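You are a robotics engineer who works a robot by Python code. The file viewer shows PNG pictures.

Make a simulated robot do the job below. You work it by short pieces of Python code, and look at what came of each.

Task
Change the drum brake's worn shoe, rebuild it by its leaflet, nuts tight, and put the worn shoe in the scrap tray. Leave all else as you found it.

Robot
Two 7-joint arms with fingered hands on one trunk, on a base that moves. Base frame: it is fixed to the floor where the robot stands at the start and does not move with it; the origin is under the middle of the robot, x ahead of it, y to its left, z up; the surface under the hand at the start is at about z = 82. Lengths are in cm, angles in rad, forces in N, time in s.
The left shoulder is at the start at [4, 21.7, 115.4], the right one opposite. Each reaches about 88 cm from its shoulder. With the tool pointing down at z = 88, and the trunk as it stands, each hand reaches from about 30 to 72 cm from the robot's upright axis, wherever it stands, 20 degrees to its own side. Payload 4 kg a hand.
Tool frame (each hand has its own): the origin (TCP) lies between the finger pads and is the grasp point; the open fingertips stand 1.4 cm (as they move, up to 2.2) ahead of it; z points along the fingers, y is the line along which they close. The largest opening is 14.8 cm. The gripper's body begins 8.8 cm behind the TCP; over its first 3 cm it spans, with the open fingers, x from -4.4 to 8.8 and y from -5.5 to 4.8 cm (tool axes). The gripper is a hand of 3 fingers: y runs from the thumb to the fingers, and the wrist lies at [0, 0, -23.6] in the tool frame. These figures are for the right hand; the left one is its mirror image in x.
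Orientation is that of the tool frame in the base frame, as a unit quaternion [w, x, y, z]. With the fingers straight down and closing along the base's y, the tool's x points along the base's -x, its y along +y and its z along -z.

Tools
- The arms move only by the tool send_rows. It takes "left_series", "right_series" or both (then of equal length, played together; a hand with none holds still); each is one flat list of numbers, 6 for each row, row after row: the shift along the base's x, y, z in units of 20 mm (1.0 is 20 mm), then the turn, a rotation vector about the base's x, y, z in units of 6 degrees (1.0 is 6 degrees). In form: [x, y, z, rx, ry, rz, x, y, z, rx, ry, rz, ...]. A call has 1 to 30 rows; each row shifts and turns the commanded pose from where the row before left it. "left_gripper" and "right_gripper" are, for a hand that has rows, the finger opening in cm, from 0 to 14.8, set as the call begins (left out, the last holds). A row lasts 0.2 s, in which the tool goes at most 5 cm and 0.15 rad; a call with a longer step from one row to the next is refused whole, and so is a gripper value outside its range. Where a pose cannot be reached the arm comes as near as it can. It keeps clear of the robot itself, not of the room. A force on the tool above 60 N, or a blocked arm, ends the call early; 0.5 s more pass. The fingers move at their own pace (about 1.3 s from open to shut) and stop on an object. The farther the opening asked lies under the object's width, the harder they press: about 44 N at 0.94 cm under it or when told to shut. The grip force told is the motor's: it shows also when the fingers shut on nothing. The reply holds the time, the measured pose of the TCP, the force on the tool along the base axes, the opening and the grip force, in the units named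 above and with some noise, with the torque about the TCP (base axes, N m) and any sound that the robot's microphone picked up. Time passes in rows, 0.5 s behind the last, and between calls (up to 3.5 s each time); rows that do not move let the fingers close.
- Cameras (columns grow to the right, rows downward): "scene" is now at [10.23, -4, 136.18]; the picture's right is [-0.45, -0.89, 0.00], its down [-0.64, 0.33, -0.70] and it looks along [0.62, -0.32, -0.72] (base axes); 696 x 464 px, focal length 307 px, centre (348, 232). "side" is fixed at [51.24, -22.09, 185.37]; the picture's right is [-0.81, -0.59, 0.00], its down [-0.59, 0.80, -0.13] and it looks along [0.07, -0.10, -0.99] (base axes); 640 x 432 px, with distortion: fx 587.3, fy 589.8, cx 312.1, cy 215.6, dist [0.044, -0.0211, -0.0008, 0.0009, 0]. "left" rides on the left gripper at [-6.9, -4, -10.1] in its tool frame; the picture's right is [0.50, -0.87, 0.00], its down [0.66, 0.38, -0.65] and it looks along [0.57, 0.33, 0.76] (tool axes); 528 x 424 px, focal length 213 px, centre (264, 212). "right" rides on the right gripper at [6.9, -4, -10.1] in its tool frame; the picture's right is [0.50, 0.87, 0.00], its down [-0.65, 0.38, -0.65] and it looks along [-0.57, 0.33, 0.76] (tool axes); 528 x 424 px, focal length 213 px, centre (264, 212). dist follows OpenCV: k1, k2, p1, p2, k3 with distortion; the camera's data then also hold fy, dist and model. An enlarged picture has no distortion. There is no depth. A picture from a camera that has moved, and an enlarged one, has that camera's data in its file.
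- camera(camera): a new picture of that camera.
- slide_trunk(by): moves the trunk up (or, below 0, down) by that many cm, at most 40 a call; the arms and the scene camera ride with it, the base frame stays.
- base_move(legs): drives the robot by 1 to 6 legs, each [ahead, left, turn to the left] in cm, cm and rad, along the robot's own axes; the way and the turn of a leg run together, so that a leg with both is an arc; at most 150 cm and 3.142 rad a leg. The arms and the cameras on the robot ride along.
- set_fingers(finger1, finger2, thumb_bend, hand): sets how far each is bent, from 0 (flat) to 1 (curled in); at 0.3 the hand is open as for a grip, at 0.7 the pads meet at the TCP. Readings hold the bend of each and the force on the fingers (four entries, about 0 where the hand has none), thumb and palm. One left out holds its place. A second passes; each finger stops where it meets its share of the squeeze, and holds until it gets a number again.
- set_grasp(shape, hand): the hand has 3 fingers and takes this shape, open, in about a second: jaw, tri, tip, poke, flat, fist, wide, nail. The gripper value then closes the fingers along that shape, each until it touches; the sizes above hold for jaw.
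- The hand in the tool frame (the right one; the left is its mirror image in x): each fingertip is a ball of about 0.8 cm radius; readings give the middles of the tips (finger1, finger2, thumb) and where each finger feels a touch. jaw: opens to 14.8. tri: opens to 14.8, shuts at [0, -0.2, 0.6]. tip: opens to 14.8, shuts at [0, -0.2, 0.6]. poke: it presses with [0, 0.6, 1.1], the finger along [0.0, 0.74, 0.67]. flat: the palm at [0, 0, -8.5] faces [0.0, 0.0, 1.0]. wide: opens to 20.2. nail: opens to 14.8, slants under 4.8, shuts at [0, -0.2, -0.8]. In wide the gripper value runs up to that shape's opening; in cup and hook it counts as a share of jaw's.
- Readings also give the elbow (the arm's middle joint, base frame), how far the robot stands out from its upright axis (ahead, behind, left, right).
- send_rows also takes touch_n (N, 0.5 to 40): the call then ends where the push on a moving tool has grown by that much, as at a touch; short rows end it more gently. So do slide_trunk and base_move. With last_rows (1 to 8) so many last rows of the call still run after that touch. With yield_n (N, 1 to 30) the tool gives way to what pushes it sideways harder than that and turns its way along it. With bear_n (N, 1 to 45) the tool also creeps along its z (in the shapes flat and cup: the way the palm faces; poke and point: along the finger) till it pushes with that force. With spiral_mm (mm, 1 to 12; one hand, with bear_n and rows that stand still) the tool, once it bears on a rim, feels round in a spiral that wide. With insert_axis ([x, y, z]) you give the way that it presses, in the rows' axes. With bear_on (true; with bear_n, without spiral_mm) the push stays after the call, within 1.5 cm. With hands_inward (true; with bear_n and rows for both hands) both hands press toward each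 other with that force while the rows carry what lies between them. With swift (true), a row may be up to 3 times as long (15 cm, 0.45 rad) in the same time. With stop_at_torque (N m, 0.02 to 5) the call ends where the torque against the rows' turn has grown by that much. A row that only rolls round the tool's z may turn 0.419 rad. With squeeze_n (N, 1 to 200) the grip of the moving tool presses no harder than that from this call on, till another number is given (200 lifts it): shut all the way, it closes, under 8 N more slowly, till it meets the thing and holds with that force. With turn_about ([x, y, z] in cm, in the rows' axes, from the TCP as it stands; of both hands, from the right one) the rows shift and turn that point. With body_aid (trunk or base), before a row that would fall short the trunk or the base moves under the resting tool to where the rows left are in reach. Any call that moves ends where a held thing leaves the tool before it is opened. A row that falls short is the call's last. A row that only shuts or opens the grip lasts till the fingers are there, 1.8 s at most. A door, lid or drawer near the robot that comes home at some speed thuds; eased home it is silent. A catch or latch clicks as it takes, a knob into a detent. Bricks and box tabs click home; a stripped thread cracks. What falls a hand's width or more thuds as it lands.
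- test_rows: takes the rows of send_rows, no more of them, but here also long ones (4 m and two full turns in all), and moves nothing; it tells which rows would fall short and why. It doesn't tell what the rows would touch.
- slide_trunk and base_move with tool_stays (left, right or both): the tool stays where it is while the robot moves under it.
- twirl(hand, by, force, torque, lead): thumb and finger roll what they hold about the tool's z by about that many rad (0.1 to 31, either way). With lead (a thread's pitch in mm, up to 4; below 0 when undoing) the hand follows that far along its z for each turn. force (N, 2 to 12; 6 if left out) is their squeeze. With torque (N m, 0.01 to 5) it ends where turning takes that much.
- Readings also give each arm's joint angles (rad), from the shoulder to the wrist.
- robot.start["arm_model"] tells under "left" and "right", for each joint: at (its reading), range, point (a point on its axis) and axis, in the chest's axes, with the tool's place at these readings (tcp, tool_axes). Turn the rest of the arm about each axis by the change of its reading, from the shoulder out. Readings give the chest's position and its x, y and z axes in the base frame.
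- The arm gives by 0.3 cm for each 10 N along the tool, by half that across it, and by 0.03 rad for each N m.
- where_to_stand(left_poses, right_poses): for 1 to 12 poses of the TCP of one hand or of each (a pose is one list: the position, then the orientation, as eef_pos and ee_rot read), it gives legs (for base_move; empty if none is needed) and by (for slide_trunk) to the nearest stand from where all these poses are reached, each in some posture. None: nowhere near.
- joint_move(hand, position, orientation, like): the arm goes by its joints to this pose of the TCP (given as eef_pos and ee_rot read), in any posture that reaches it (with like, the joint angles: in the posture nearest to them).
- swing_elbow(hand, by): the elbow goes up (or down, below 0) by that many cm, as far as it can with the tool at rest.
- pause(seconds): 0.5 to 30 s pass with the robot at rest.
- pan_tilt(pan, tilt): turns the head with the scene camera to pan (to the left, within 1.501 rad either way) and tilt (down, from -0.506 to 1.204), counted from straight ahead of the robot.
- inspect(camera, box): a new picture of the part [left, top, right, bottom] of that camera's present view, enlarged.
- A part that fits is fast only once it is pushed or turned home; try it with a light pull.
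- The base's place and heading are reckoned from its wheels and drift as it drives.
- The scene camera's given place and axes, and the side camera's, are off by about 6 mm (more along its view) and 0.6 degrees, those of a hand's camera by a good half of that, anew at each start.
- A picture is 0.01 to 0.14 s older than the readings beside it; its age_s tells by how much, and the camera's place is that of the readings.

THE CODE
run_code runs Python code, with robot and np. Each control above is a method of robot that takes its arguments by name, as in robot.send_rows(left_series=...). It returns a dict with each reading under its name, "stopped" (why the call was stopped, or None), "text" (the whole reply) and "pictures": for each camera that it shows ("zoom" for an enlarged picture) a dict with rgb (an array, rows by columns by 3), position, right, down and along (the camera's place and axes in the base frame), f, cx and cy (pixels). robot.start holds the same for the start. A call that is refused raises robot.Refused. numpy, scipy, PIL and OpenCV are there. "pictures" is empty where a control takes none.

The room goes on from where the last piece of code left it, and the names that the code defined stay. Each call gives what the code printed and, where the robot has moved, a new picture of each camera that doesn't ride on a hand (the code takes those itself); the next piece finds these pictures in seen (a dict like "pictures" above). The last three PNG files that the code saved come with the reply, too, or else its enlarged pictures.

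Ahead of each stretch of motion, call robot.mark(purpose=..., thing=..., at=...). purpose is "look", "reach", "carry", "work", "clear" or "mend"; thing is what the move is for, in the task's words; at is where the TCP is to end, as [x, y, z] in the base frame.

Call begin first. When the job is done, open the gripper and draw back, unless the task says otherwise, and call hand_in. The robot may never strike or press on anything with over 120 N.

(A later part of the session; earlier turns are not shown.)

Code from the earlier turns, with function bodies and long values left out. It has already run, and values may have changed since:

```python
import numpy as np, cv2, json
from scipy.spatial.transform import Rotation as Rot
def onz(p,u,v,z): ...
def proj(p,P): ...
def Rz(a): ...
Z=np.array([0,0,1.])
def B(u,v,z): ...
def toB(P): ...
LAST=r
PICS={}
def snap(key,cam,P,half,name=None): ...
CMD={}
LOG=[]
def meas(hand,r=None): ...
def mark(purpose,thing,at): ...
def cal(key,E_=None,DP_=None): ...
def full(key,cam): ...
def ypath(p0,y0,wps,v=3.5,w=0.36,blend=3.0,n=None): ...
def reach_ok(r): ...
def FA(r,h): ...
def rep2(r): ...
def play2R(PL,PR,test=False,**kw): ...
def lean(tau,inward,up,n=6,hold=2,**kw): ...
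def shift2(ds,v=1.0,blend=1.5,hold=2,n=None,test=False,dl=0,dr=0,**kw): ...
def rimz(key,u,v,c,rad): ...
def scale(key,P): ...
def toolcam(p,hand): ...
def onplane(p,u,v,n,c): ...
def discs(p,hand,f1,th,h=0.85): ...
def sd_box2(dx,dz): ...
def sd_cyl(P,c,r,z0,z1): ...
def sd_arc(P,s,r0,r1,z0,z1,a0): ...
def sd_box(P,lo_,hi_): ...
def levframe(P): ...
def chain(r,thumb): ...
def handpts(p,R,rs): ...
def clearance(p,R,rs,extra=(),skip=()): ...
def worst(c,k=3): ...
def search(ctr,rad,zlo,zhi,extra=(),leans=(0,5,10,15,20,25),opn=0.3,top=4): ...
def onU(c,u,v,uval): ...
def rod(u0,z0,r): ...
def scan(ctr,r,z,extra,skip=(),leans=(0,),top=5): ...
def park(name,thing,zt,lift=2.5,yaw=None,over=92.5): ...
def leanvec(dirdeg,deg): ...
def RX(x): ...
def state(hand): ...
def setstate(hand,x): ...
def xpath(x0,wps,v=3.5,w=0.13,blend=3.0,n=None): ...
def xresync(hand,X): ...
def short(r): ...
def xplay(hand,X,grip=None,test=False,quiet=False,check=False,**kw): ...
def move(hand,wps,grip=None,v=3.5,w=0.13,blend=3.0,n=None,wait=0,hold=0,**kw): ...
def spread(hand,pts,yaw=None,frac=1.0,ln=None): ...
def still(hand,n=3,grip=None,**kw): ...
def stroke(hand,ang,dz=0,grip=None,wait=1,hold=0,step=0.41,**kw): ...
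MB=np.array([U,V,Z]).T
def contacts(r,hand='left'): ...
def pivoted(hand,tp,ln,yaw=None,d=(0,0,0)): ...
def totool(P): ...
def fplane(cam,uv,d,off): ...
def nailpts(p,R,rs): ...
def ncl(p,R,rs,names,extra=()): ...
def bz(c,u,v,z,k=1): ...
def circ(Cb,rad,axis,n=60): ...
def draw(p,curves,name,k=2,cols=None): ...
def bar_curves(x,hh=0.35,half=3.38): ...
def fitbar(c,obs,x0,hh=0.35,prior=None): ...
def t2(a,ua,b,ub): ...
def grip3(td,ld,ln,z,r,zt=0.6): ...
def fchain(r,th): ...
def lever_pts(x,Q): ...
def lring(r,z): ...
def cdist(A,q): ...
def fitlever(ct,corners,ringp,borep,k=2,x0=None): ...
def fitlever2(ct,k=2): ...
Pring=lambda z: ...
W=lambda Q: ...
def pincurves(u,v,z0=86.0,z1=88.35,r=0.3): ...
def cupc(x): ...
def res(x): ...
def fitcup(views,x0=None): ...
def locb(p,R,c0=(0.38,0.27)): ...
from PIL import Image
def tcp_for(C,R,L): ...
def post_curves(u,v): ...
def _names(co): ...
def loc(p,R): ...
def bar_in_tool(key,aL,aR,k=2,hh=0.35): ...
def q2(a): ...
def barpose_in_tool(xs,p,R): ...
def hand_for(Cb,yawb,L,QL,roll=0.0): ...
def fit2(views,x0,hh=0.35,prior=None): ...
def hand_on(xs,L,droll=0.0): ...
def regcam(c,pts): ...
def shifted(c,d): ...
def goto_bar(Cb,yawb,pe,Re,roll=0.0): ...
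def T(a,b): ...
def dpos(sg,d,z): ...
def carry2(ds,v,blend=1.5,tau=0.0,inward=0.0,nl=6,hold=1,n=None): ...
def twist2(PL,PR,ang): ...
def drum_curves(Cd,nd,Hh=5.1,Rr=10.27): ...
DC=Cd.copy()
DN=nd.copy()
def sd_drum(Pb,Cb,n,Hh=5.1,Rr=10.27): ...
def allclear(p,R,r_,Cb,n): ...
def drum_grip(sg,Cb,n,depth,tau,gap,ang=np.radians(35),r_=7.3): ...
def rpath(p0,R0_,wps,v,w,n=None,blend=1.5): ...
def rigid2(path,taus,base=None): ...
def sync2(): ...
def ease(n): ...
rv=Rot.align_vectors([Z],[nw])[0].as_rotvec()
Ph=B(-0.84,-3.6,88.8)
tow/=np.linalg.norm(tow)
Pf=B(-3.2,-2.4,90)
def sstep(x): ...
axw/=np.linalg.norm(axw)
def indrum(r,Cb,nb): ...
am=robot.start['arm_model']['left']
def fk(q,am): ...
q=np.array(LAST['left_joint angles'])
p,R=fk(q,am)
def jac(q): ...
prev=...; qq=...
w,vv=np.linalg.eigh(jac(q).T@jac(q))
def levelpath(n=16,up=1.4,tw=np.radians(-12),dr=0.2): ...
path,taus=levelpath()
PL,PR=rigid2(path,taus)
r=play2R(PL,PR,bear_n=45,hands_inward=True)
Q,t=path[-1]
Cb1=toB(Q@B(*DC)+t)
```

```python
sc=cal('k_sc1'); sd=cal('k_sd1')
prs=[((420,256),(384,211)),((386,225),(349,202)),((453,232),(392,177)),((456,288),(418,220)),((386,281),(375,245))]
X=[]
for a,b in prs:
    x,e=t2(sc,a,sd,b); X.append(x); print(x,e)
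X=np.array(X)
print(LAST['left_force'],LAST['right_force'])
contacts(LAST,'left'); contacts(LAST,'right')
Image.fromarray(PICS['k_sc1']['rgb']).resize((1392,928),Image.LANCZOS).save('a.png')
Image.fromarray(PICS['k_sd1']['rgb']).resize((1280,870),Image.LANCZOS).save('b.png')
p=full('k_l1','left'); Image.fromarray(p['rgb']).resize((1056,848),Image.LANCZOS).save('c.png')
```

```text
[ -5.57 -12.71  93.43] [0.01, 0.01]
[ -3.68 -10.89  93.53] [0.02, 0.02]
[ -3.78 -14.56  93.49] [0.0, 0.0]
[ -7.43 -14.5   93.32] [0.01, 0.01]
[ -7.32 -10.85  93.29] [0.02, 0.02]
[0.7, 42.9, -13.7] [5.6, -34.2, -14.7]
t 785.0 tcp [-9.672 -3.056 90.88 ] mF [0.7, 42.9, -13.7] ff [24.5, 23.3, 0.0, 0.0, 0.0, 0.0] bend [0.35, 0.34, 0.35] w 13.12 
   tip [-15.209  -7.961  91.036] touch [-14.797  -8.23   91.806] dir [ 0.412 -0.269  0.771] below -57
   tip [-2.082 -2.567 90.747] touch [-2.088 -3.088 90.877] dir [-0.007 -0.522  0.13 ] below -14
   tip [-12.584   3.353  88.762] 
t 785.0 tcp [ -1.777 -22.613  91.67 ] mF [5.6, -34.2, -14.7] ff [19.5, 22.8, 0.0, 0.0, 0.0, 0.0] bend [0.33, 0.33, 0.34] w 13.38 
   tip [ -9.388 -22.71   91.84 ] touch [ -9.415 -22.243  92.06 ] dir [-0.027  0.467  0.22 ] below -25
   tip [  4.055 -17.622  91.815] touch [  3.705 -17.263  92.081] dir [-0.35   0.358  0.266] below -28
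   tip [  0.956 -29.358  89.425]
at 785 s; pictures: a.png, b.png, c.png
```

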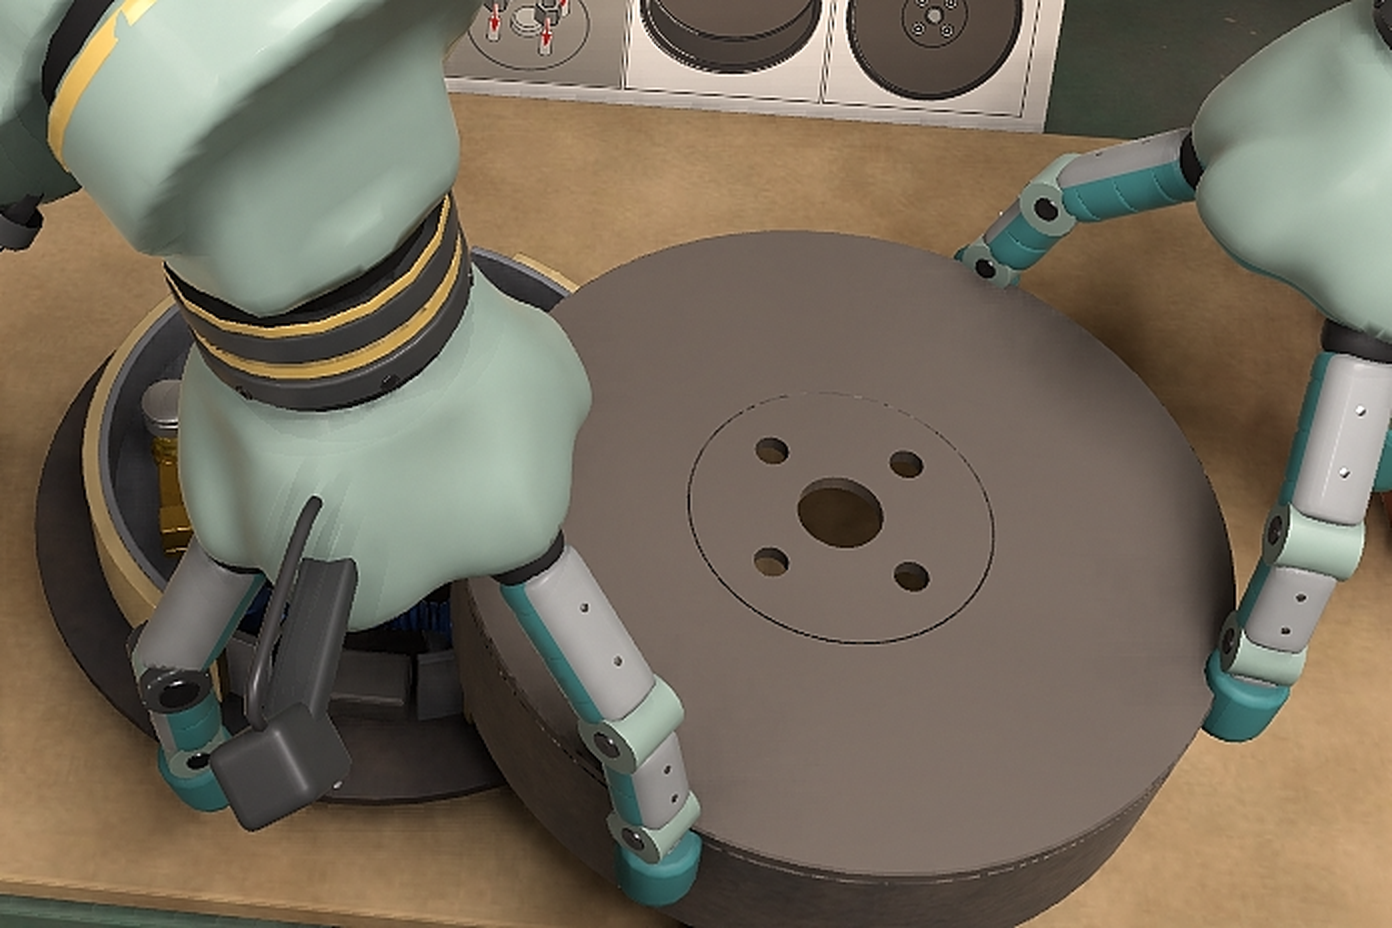

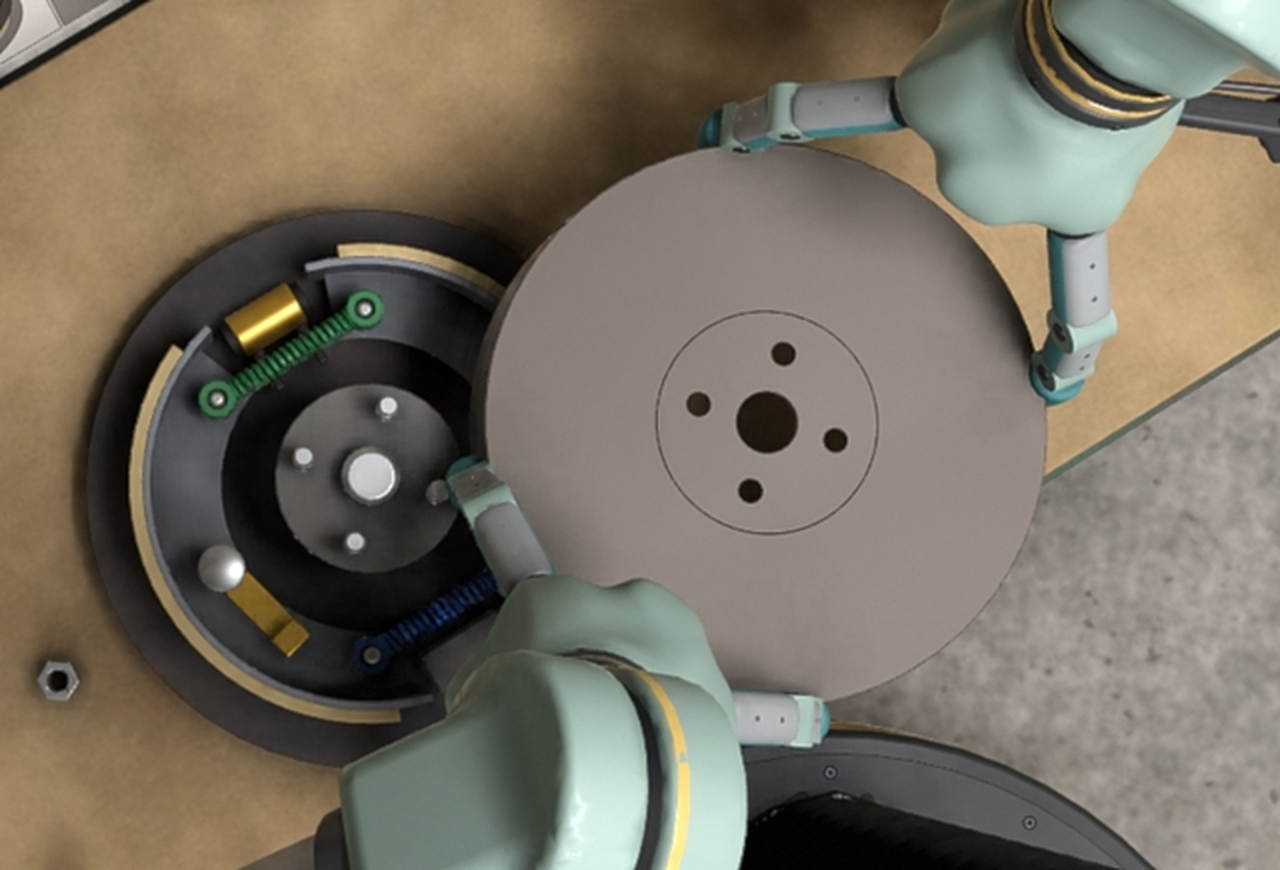

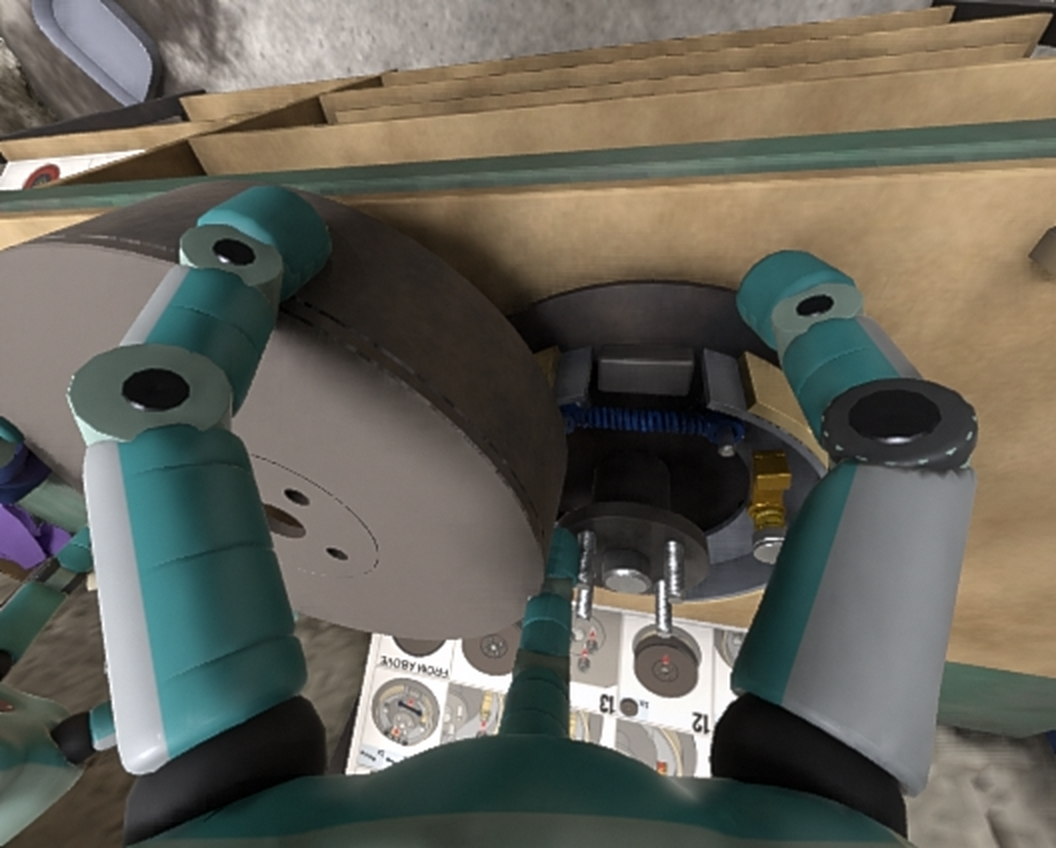

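```python
for i in list(range(76,89))+list(range(91,100))+list(range(304,308))+[311,312,313]:
    r=LOG[i]; s=f"{i} {r['time_s']:.1f} "
    pl,Rl=meas('left',r); pr,Rr=meas('right',r); ax=(pl-pr); ax/=np.linalg.norm(ax)
    for h,sg in (('left',1),('right',-1)):
        F=np.array(r[h+'_force']); a=sg*F@ax; tp=np.array(r[h+'_fingertips'][:2]); x=np.abs(tp[:,0]).mean(); y=tp[:,1].mean()
        ff=np.mean(r[h+'_finger forces'][:2]); fz=F[2]/2; m=np.sqrt(max(ff**2-fz**2,1e-6)); al=np.arcsin(x/11.07); ph=al-np.arccos(min(1,a/2/m))
        s+=f"| {h[0]} F{a:5.1f} z{F[2]:6.1f} spr{np.degrees(np.arctan2(x,y)):5.1f} r{np.hypot(x,y):4.2f} ff{ff:5.1f} N{m*np.cos(ph):5.1f} T{m*np.sin(ph):5.1f} mu{np.hypot(m*np.sin(ph),fz)/(m*np.cos(ph)):5.2f} "
    print(s)
```

```text
76 241.0 | l F  8.5 z   0.5 spr 63.6 r7.17 ff  3.8 N  3.1 T  2.2 mu 0.72 | r F 12.9 z  -1.1 spr 61.0 r7.20 ff  6.2 N  5.1 T  3.5 mu 0.70 
77 243.0 | l F 15.2 z  -0.1 spr 67.8 r7.04 ff  7.3 N  5.9 T  4.3 mu 0.73 | r F 18.3 z   0.4 spr 61.1 r7.27 ff  9.7 N  9.3 T  2.6 mu 0.28 
78 245.3 | l F 11.1 z  -1.0 spr 67.5 r7.36 ff  6.2 N  6.1 T  1.2 mu 0.21 | r F 20.1 z  -8.0 spr 60.1 r7.39 ff 11.3 N 10.1 T  3.1 mu 0.50 
79 247.8 | l F  4.2 z   2.1 spr 56.7 r8.00 ff  2.8 N  2.6 T  0.0 mu 0.40 | r F  2.7 z   1.5 spr 57.7 r7.10 ff  1.8 N  1.6 T  0.1 mu 0.48 
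80 250.1 | l F 18.3 z   3.9 spr 60.4 r7.79 ff  8.9 N  6.9 T  5.3 mu 0.82 | r F 13.3 z   1.0 spr 61.7 r7.27 ff  6.8 N  6.1 T  2.9 mu 0.48 
81 252.2 | l F 24.8 z   4.7 spr 62.6 r7.64 ff 12.0 N  9.3 T  7.2 mu 0.82 | r F 24.7 z   0.7 spr 61.7 r7.27 ff 13.4 N 13.0 T  3.0 mu 0.23 
82 254.1 | l F 21.1 z  -9.6 spr 63.2 r7.64 ff 11.9 N 10.0 T  4.3 mu 0.64 | r F 27.1 z -11.3 spr 60.7 r7.35 ff 16.0 N 14.7 T  2.6 mu 0.42 
83 255.9 | l F 26.8 z  -8.5 spr 65.5 r7.72 ff 14.2 N 11.7 T  6.8 mu 0.69 | r F 29.4 z -13.3 spr 60.5 r7.30 ff 18.1 N 16.7 T  1.8 mu 0.41 
84 258.6 | l F  5.6 z   2.1 spr 55.5 r8.17 ff  3.1 N  2.7 T  1.1 mu 0.57 | r F  8.6 z   3.7 spr 56.3 r7.18 ff  6.3 N  5.9 T -1.3 mu 0.38 
85 261.3 | l F 38.3 z   7.5 spr 66.7 r7.53 ff 18.7 N 14.3 T 11.5 mu 0.84 | r F 30.9 z   1.9 spr 63.9 r7.36 ff 15.2 N 12.2 T  9.1 mu 0.75 
86 263.0 | l F 41.2 z   2.6 spr 68.6 r7.46 ff 20.9 N 18.0 T 10.5 mu 0.59 | r F 46.3 z   1.4 spr 63.5 r7.37 ff 24.4 N 23.3 T  7.5 mu 0.32 
87 264.9 | l F 36.1 z  -9.2 spr 69.3 r7.47 ff 19.7 N 18.0 T  6.4 mu 0.44 | r F 40.8 z -13.7 spr 63.2 r7.36 ff 23.4 N 21.8 T  4.8 mu 0.38 
88 266.8 | l F 44.7 z  -6.7 spr 74.8 r7.35 ff 23.4 N 21.0 T  9.7 mu 0.49 | r F 46.4 z -10.5 spr 64.8 r7.24 ff 24.7 N 22.7 T  8.3 mu 0.43 
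91 276.9 | l F 16.4 z   0.0 spr 62.7 r7.35 ff  9.4 N  9.4 T  1.1 mu 0.11 | r F 16.2 z   0.6 spr 62.2 r7.36 ff  9.1 N  9.0 T  1.4 mu 0.16 
92 279.4 | l F 36.7 z   5.3 spr 62.2 r7.38 ff 22.4 N 22.2 T  0.7 mu 0.12 | r F 31.2 z   0.5 spr 61.7 r7.39 ff 19.1 N 19.1 T  0.2 mu 0.02 
93 281.1 | l F 40.5 z  -0.5 spr 63.2 r7.27 ff 24.6 N 24.6 T  0.6 mu 0.03 | r F 39.2 z   0.6 spr 62.0 r7.34 ff 24.8 N 24.7 T -0.8 mu 0.03 
94 283.1 | l F 36.5 z -14.0 spr 62.9 r7.30 ff 24.5 N 23.4 T -1.2 mu 0.30 | r F 36.1 z -13.9 spr 61.8 r7.34 ff 25.2 N 24.1 T -2.6 mu 0.31 
95 285.0 | l F 39.2 z -13.3 spr 63.4 r7.26 ff 26.0 N 25.1 T -1.2 mu 0.27 | r F 39.2 z -14.2 spr 63.6 r7.20 ff 25.6 N 24.6 T -0.8 mu 0.29 
96 287.3 | l F 42.8 z -13.4 spr 67.3 r7.17 ff 23.5 N 21.3 T  7.3 mu 0.47 | r F 39.2 z -13.6 spr 66.1 r7.08 ff 22.5 N 21.0 T  4.4 mu 0.38 
97 291.2 | l F 39.5 z -13.1 spr 66.9 r7.41 ff 23.0 N 21.6 T  4.4 mu 0.37 | r F 37.3 z -13.4 spr 67.5 r7.40 ff 24.0 N 23.1 T  0.8 mu 0.29 
98 296.3 | l F 34.9 z -12.9 spr 68.2 r7.32 ff 22.5 N 21.5 T  0.7 mu 0.30 | r F 35.9 z -13.1 spr 69.7 r7.39 ff 20.9 N 19.3 T  4.6 mu 0.42 
99 298.5 | l F 37.7 z   1.2 spr 68.2 r7.32 ff 22.6 N 22.6 T  1.6 mu 0.08 | r F 38.1 z   3.3 spr 69.0 r7.41 ff 20.1 N 18.9 T  6.9 mu 0.38 
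304 758.0 | l F 31.0 z   3.3 spr 65.6 r7.41 ff 17.0 N 16.4 T  4.1 mu 0.27 | r F 30.3 z  -2.0 spr 65.5 r7.49 ff 17.4 N 17.1 T  2.7 mu 0.17 
305 759.7 | l F 45.7 z   4.0 spr 66.5 r7.38 ff 27.2 N 27.0 T  2.4 mu 0.11 | r F 44.3 z  -1.1 spr 65.4 r7.55 ff 26.2 N 26.1 T  2.7 mu 0.10 
306 762.0 | l F 38.0 z -14.2 spr 66.5 r7.41 ff 25.1 N 24.0 T  0.1 mu 0.30 | r F 38.5 z -12.2 spr 65.6 r7.53 ff 25.0 N 24.2 T  0.4 mu 0.25 
307 764.3 | l F 40.5 z -14.4 spr 70.4 r7.20 ff 24.1 N 22.7 T  3.8 mu 0.36 | r F 40.5 z -12.5 spr 68.6 r7.47 ff 24.5 N 23.4 T  3.2 mu 0.30 
311 779.6 | l F 12.9 z   3.9 spr 63.3 r7.21 ff  6.7 N  5.2 T  3.7 mu 0.81 | r F 14.1 z  -1.9 spr 62.9 r7.45 ff  6.8 N  5.4 T  4.1 mu 0.77 
312 781.1 | l F 40.2 z  10.4 spr 66.4 r7.07 ff 19.9 N 15.6 T 11.3 mu 0.80 | r F 39.6 z  -5.2 spr 64.7 r7.30 ff 19.5 N 15.5 T 11.5 mu 0.76 
313 785.0 | l F 43.4 z -13.7 spr 71.5 r7.48 ff 23.9 N 21.3 T  8.3 mu 0.50 | r F 33.6 z -14.7 spr 70.3 r7.63 ff 21.1 N 19.6 T  2.9 mu 0.40
at 785 s; pictures: none, as the robot has not moved
```

```python
sync2()
Cb=np.array([-5.56,-12.70,93.2]); nb=np.array([-0.056,-0.001,1]); nb/=np.linalg.norm(nb)
def drumpath(Cb,nb,wps,v,tw=0.0,f0=0.0,f1=1.0,n=None,blend=1.5):
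    """rigid motion of the drum: centre through bench waypoints; tilt and twist taken out between f0 and f1"""
    C0=B(*Cb); rv_=Rot.align_vectors([Z],[MB@nb])[0].as_rotvec()
    X=ypath(C0,0,[(B(*w),None) for w in wps],v=v,blend=blend,n=n); path=[]
    for i,x in enumerate(X):
        g=sstep(((i+1)/len(X)-f0)/(f1-f0)); Q=Rot.from_rotvec([0,0,tw*g]).as_matrix()@Rot.from_rotvec(rv_*g).as_matrix()
        path.append((Q,x[:3]-Q@C0))
    return path
def checkpath(path,PL,PR,Cb,nb,step=2):
    for i in list(range(0,len(path),step))+[len(path)-1]:
        Q,t=path[i]; c=toB(Q@B(*Cb)+t); n_=MB.T@Q@MB@nb
        a=allclear(*PL[i],7.4,c,n_); b=allclear(*PR[i],7.4,c,n_)
        print(i,c,a['board'],a['brake'],'|',b['board'],b['brake'],b['tray'],b['shelf'])
path=drumpath(Cb,nb,[(-5.6,-12.85,98.6)],v=0.7,tw=np.radians(1.4),f0=0.25,f1=1.0)
PL,PR=rigid2(path,[(0,0)]*len(path)); checkpath(path,PL,PR,Cb,nb)
r=play2R(PL,PR,test=True); assert reach_ok(r)
mark('carry','drum',PL[-1][0])
r=play2R(PL,PR,bear_n=35,hands_inward=True)
rep2(r); print('plan',toB(PL[-1][0]),toB(PR[-1][0]))
Cb1=np.array([-5.6,-12.85,98.6])
snap('k_sc2','scene',B(-4,-9,96),120); snap('k_sd2','side',B(-4,-9,96),150)
sc=cal('k_sc2'); sd=cal('k_sd2')
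draw(sc,drum_curves(Cb1,np.array([0,0,1.])),'a.png',k=2); draw(sd,drum_curves(Cb1,np.array([0,0,1.])),'b.png',k=2)
```

```text
0 [ -5.562 -12.708  93.488] 4.82 ('flange', 1.17, 1) | 5.6 ('rimR', 8.41, 0) 4.07 5.62
2 [ -5.572 -12.743  94.766] 6.1 ('studs', 1.62, 1) | 6.88 ('rimR', 9.06, 0) 4.94 5.56
4 [ -5.581 -12.779  96.044] 7.47 ('studs', 2.01, 1) | 8.07 ('rimR', 9.71, 0) 5.9 5.19
6 [ -5.591 -12.814  97.322] 8.9 ('studs', 2.77, 1) | 9.22 ('rimR', 10.39, 0) 6.89 4.61
8 [ -5.599 -12.845  98.408] 10.1 ('studs', 3.58, 1) | 10.2 ('rimR', 11.03, 0) 7.77 4.28
9 [ -5.6  -12.85  98.6 ] 10.31 ('studs', 3.74, 1) | 10.38 ('rimR', 11.15, 0) 7.92 4.24
10 every row is in reach
left B [-10.111  -3.516  96.68 ] yaw -3.091 tilt [-0.052 -0.192] F(t,a,z) [  6.135  34.602 -14.2  ] T [0.24, -0.21, 0.01] ff [20.8, 20.7] tips [[-7.24, 2.27, 0.41], [7.0, 2.72, 0.44]] touch z [-0.15, 0.3]
right B [ -1.769 -22.977  96.79 ] yaw 0.019 tilt [-0.057  0.236] F(t,a,z) [ -6.923 -34.012 -12.5  ] T [-0.22, 0.17, -0.09] ff [21.0, 22.9] tips [[7.09, 2.67, 0.46], [-7.35, 2.35, 0.42]] touch z [0.41, 0.09]
787.5 None []
plan [-10.07   -3.315  96.504] [ -1.667 -22.671  96.871]
at 787 s; pictures: scene, side, a.png, b.png
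```

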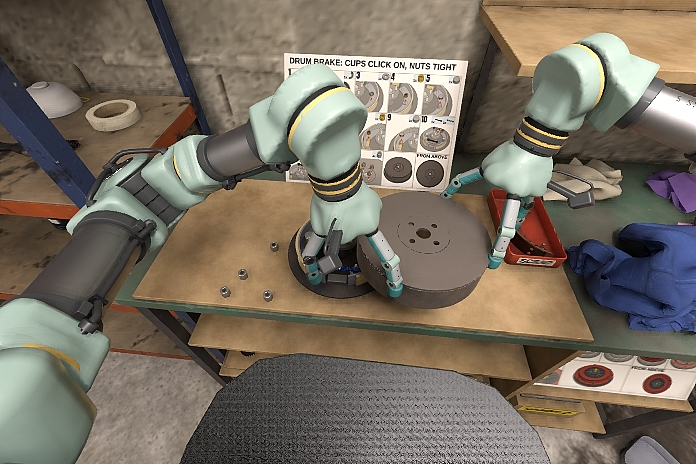

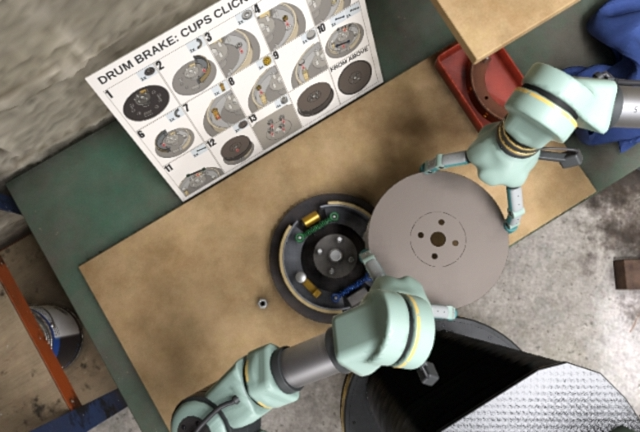

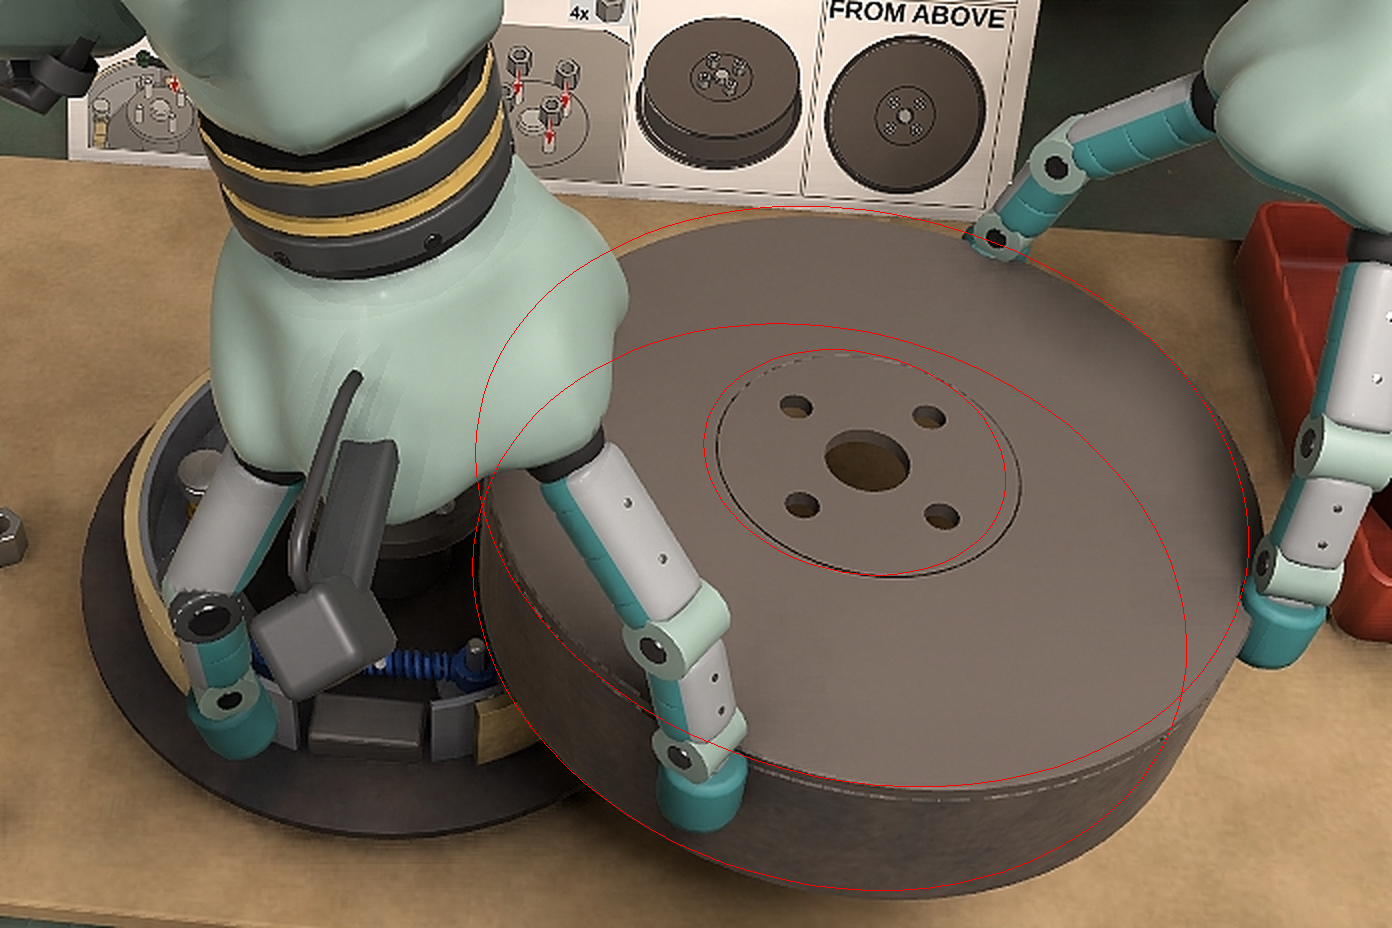

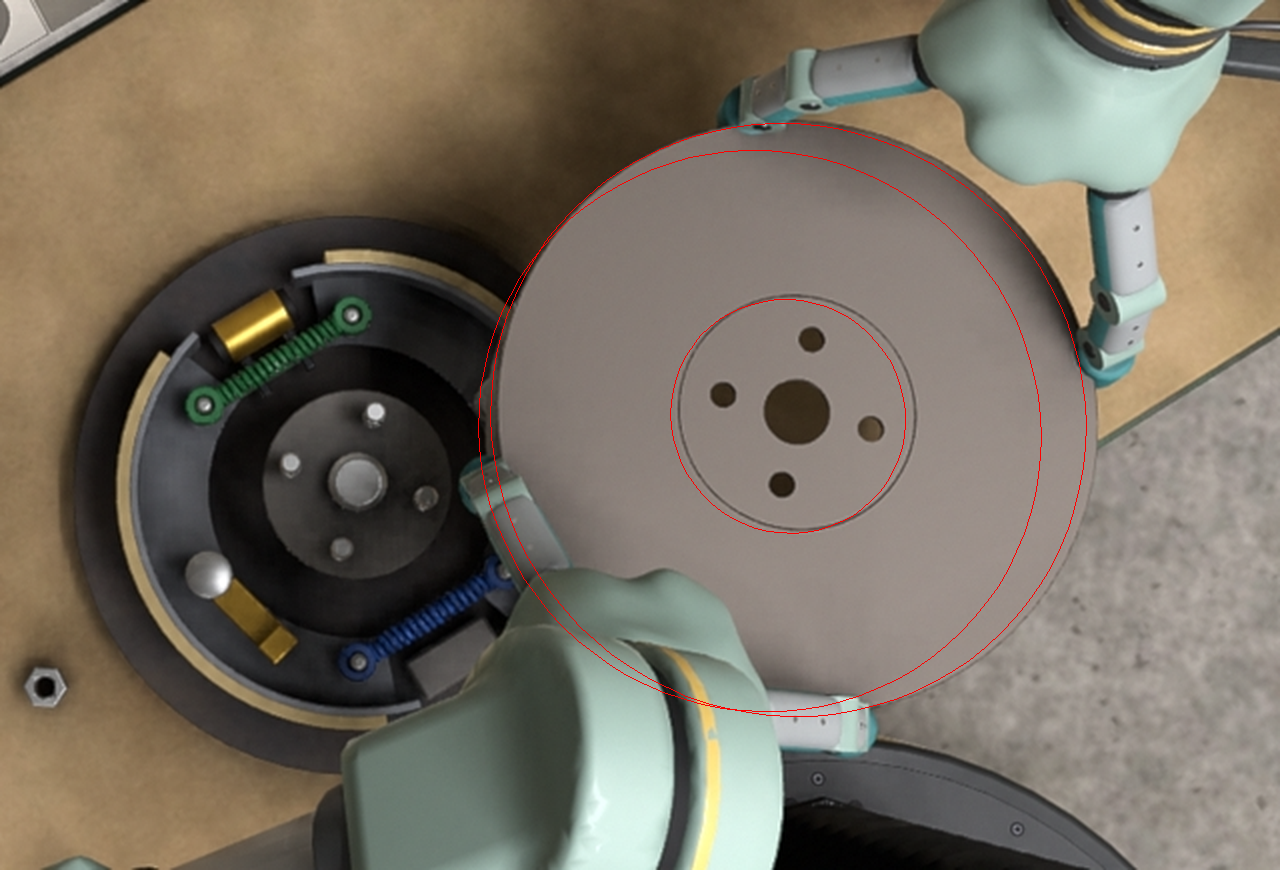

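```python
prs=[((867,460),(797,412)),((796,406),(723,394)),((929,417),(811,339)),((942,517),(871,428)),((802,505),(782,484))]
def drumfit(prs):
    X=[]
    for a,b in prs:
        x,e=T(a,b); X.append(x); print(x,e)
    X=np.array(X); H=X[-4:]; c=H.mean(0); A=np.c_[H[:,:2]-c[:2]]; g=np.linalg.lstsq(A,H[:,2]-c[2],rcond=None)[0]
    an=np.degrees(np.arctan2(H[:,1]-c[1],H[:,0]-c[0])); an=(an%90)-45
    print('centre',c,'slope',g,'turn',an,an.mean()); return c,g,an.mean()
c_,g_,a_=drumfit(prs)
p=full('k_l2','left'); print('left cup px',proj(p,B(0.46,-6,88.6)))
p2=full('k_r2','right'); print('right cup px',proj(p2,B(0.46,-6,88.6)))
Image.fromarray(np.hstack([p['rgb'],p2['rgb']])).resize((1584,636),Image.LANCZOS).save('a.png')
snap('k_l2z','left',B(0.46,-6,88.3),50,'b.png')
snap('k_r2z','right',B(0.46,-6,88.3),50,'c.png')
```

```text
[ -5.65 -13.21  98.54] [0.01, 0.01]
[ -3.79 -11.37  98.5 ] [0.01, 0.01]
[ -3.78 -15.04  98.43] [0.02, 0.02]
[ -7.45 -15.08  98.52] [0.0, 0.0]
[ -7.47 -11.4   98.59] [0.0, 0.0]
centre [ -5.622 -13.222  98.51 ] slope [-0.025  0.019] turn [0.311 0.391 0.466 0.39 ] 0.38976408692464126
left cup px [[263.993 224.441]]
right cup px [[308.18  232.677]]
at 787 s; pictures: a.png, b.png, c.png
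```

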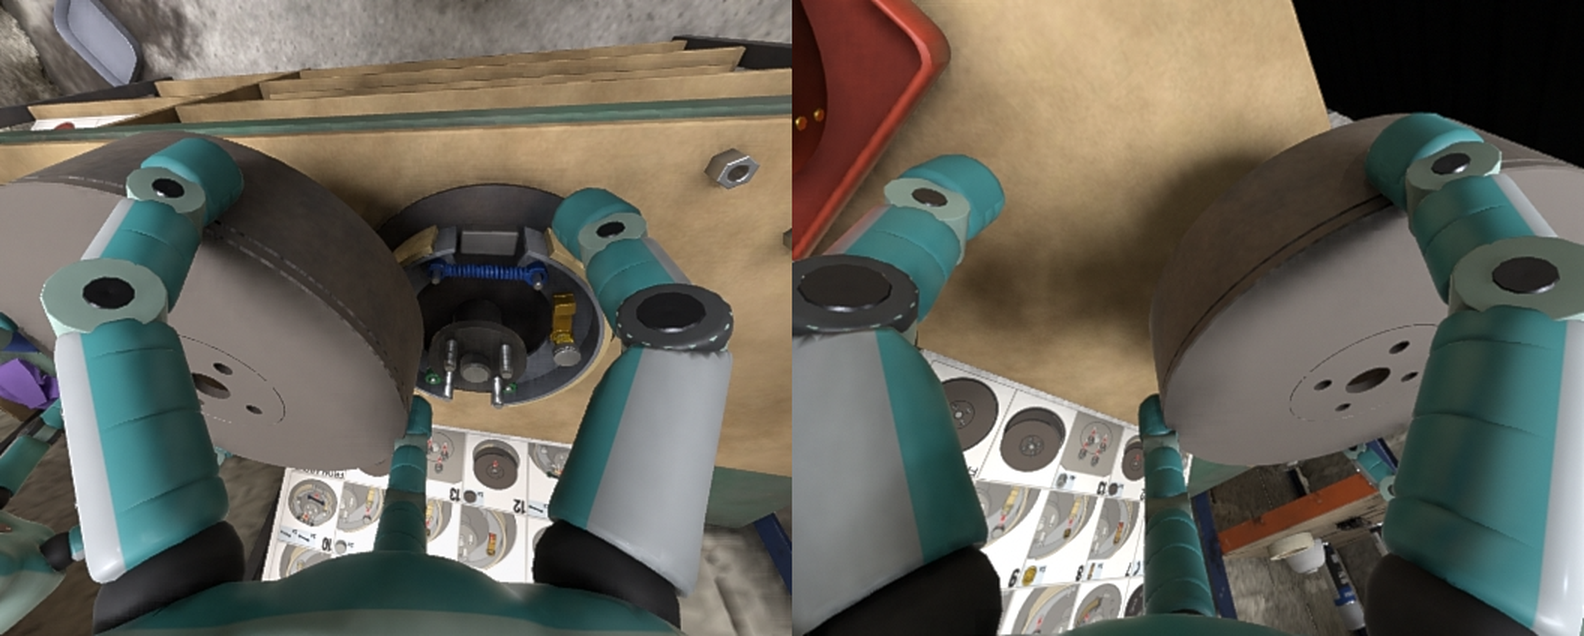

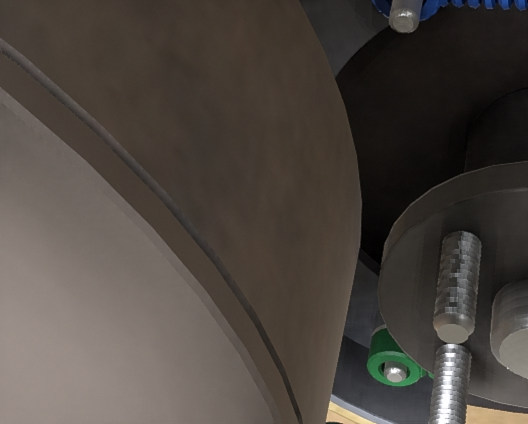

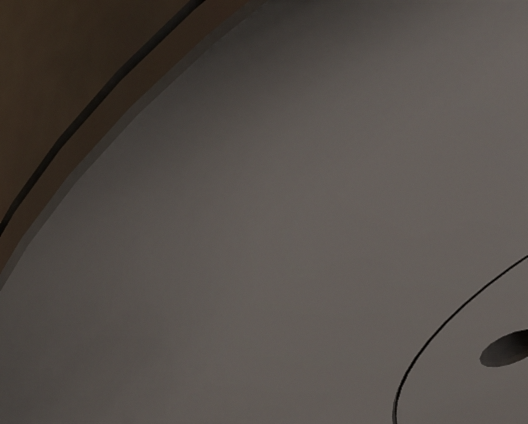

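```python
nb=np.r_[-g_,1]; nb/=np.linalg.norm(nb); Cb=c_-[0,0,0.2]; indrum(LAST,Cb,nb)
p=snap('k_sd2c','side',B(0.46,-4.0,88.6),45)
pc=cal('k_sd2c')
draw(pc,[circ((0.46,-6.0,88.8),0.9,(0,0,1))],'a.png',k=2)
Image.fromarray(np.clip((p['rgb']/255.)**0.6*255,0,255).astype('uint8')).resize((1280,864),Image.LANCZOS).save('b.png')
print(proj(pc,B(0.46,-6,88.8))*2)
snap('k_sd2s','side',B(0.47,0.59,92.4),40); ps=cal('k_sd2s')
draw(ps,[circ((u,v,92.5),0.4,(0,0,1)) for u,v in [(2.33,2.41),(2.31,-1.25),(-1.37,-1.23),(-1.35,2.43)]],'c.png',k=2)
```

```text
left tip (r,depth) [(11.0, 1.48), (10.59, 2.11)]
left touch (r,depth) [(10.45, 0.83), (10.15, 1.87)]
left tau 0.218 roll -0.049
right tip (r,depth) [(10.73, 0.85), (10.78, 1.44)]
right touch (r,depth) [(10.23, 0.72), (10.28, 1.01)]
right tau 0.212 roll 0.039
[[835.035 358.825]]
at 787 s; pictures: a.png, b.png, c.png
```

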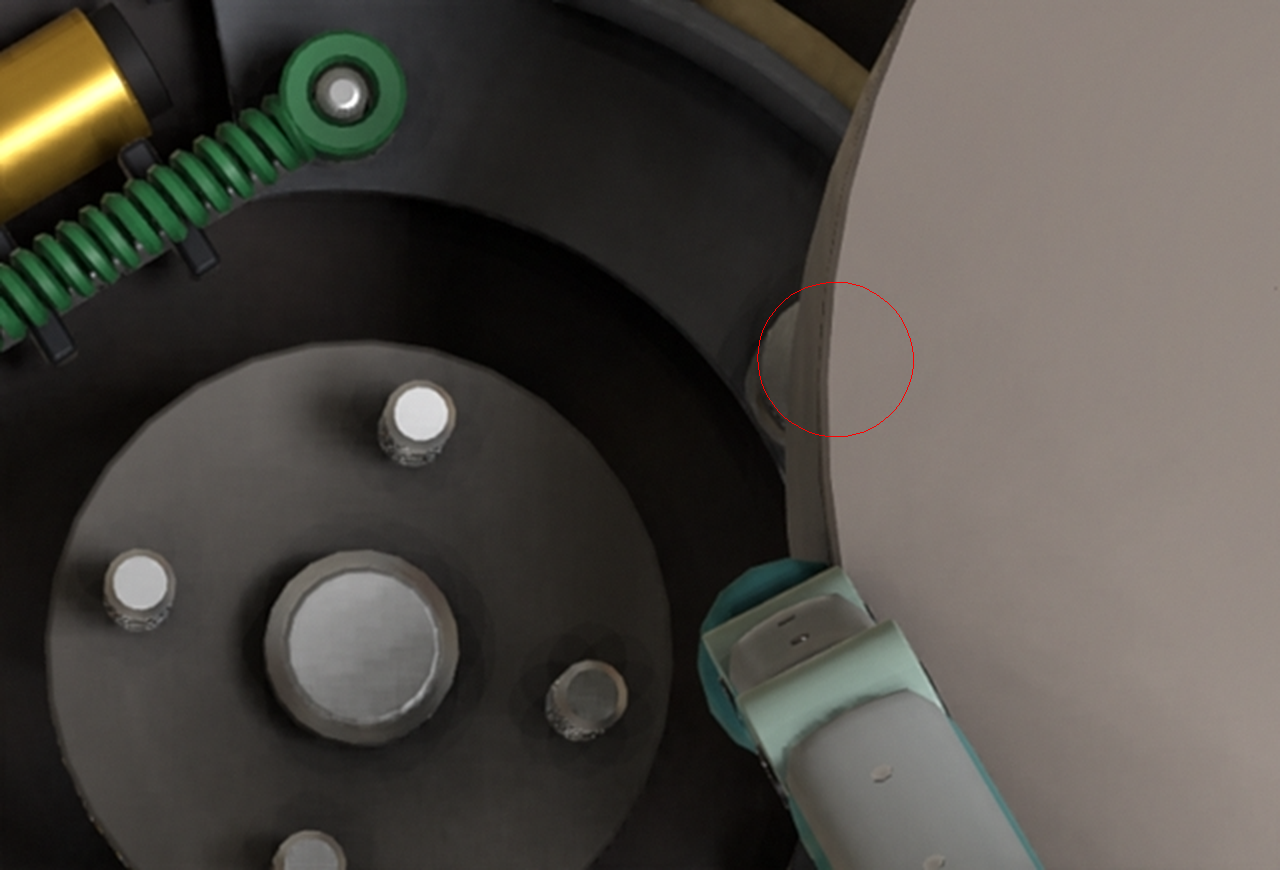

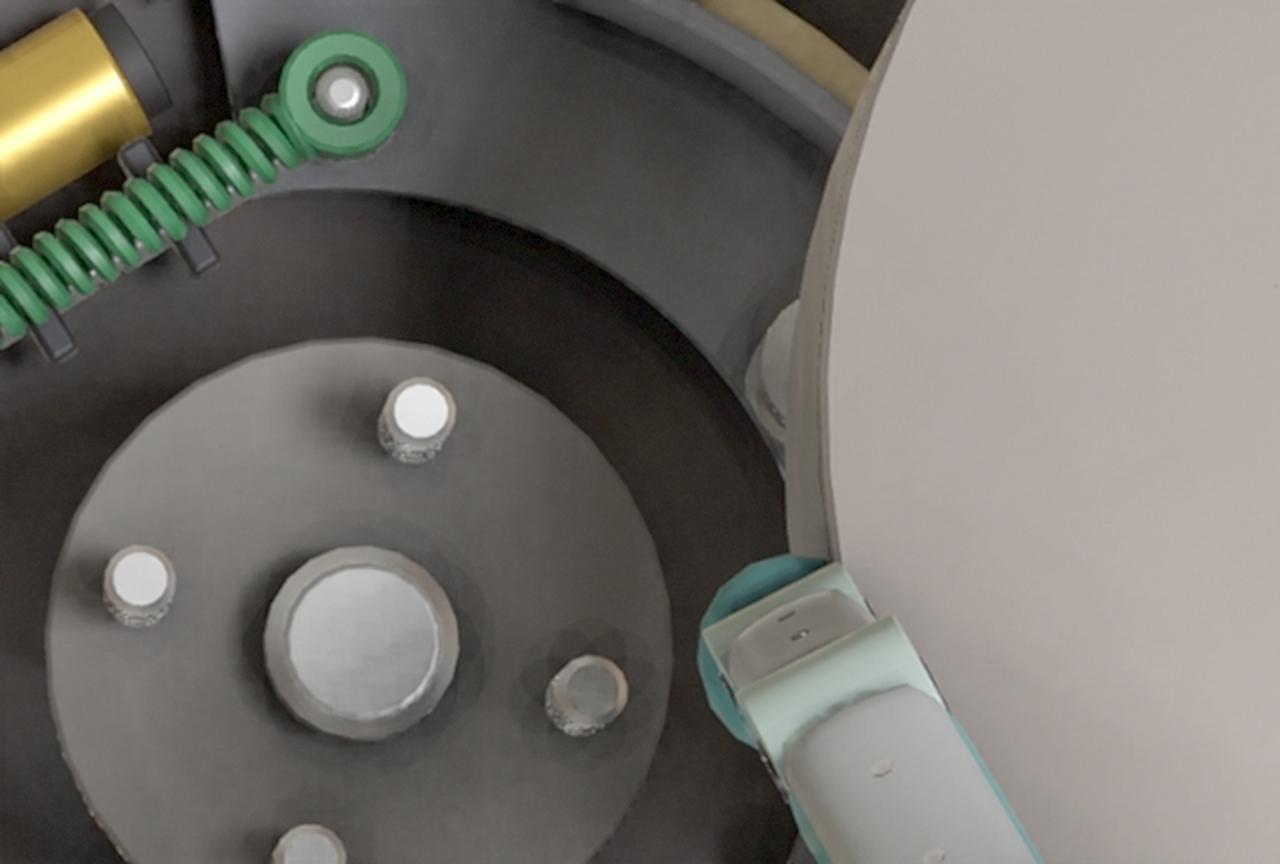

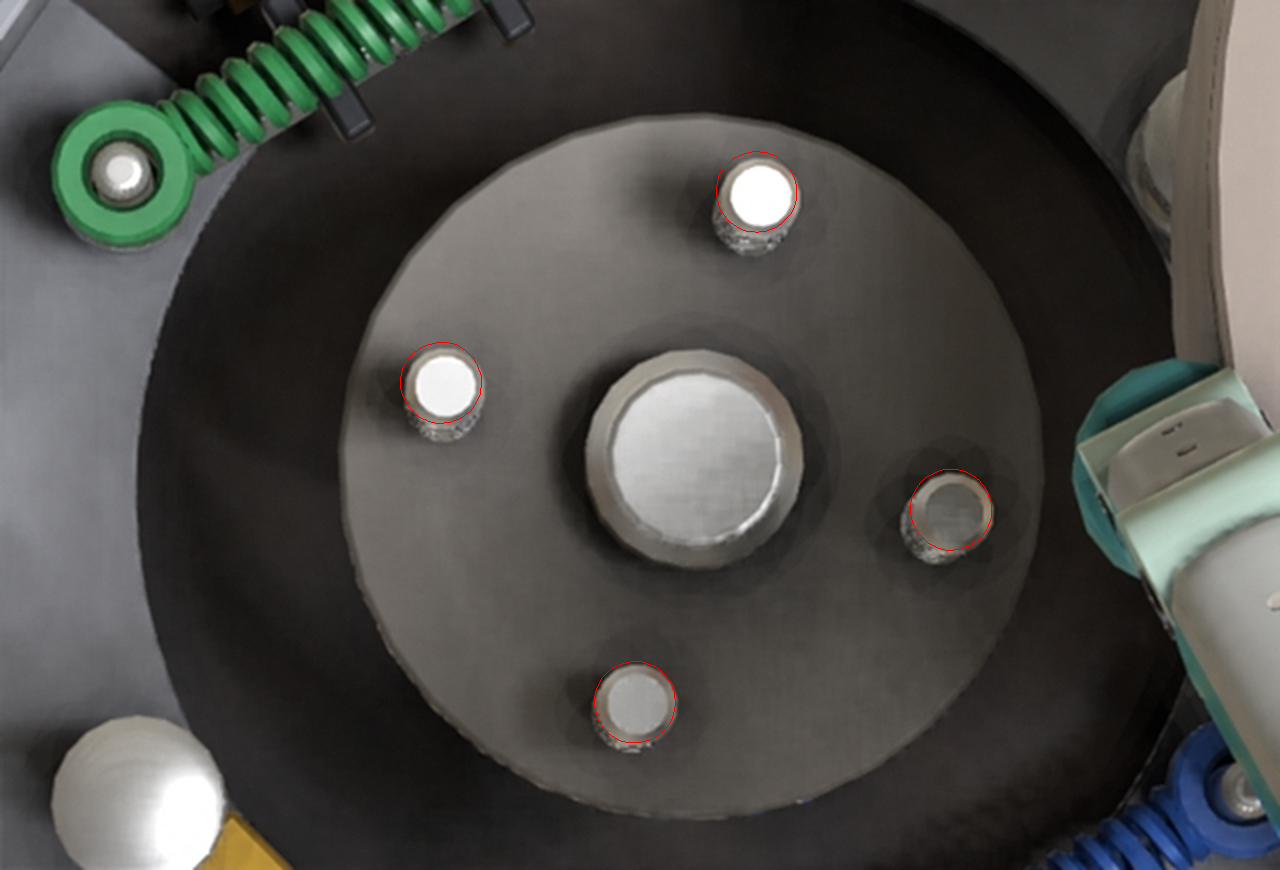

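```python
ST=np.array([toB(onz(ps,*q2(a),92.5)) for a in [(760,195),(951,511),(635,703),(445,385)]])
SC=ST.mean(0); sa=(np.degrees(np.arctan2(ST[:,1]-SC[1],ST[:,0]-SC[0]))%90-45); print(ST,SC,sa,sa.mean())
sync2()
tgt=np.array([SC[0],SC[1],94.3]); d=tgt[:2]-Cb[:2]; L=np.linalg.norm(d); mid=np.r_[tgt[:2]-d/L*5.0+[-0.4,0.2],98.6]
path=drumpath(Cb,nb,[mid,tgt],v=[1.6,1.5],tw=np.radians(sa.mean()-a_),f0=0.1,f1=0.9,blend=1.5)
PL,PR=rigid2(path,[(0,0)]*len(path)); checkpath(path,PL,PR,Cb,nb,1)
r=play2R(PL,PR,test=True)
```

```text
[[ 2.266 -1.263 92.5  ]
 [-1.38  -1.221 92.5  ]
 [-1.357  2.433 92.5  ]
 [ 2.292  2.388 92.5  ]] [ 0.455  0.584 92.5  ] [-0.572 -0.461 -0.571 -0.512] -0.5288329727111165
0 [ -5.378 -12.594  98.329] 10.53 ('studs', 3.72, 1) | 10.3 ('rimR', 10.91, 0) 7.99 4.04
1 [ -4.836 -11.198  98.372] 10.57 ('studs', 3.26, 1) | 10.35 ('rimR', 10.12, 0) 8.76 3.53
2 [-4.294 -9.802 98.415] 10.58 ('studs', 3.24, 1) | 10.42 ('rimR', 9.46, 0) 9.66 3.06
3 [-3.752 -8.407 98.458] 10.58 ('studs', 3.54, 1) | 10.5 ('rimR', 8.95, 0) 10.67 2.79
4 [-3.21  -7.011 98.501] 10.56 ('studs', 3.38, 1) | 10.6 ('rimR', 8.59, 0) 11.76 2.83
5 [-2.667 -5.615 98.544] 10.53 ('studs', 3.6, 1) | 10.71 ('rimR', 8.38, 0) 12.9 3.19
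6 [-2.128 -4.275 98.471] 10.39 ('studs', 3.84, 1) | 10.71 ('studs', 8.01, 0) 13.97 3.73
7 [-1.603 -3.156 97.941] 9.79 ('studs', 3.87, 1) | 10.24 ('studs', 7.21, 0) 14.65 4.22
8 [-1.088 -2.212 97.048] 8.84 ('studs', 3.91, 1) | 9.41 ('studs', 6.47, 0) 15.07 4.67
9 [-0.574 -1.28  96.132] 7.88 ('studs', 4.33, 1) | 8.54 ('rimR', 5.87, 0) 15.56 5.26
10 [-0.059 -0.348 95.216] 6.93 ('rimL', 4.25, 1) | 7.65 ('rimR', 4.97, 0) 16.12 5.93
11 [ 0.301  0.305 94.575] 6.28 ('rimL', 3.61, 1) | 7.01 ('rimR', 4.33, 0) 16.57 6.42
12 [ 0.455  0.584 94.3  ] 6.01 ('rimL', 3.35, 1) | 6.74 ('rimR', 4.05, 0) 16.77 6.64
12 [ 0.455  0.584 94.3  ] 6.01 ('rimL', 3.35, 1) | 6.74 ('rimR', 4.05, 0) 16.77 6.64
13 every row is in reach
at 787 s; pictures: scene, side
```

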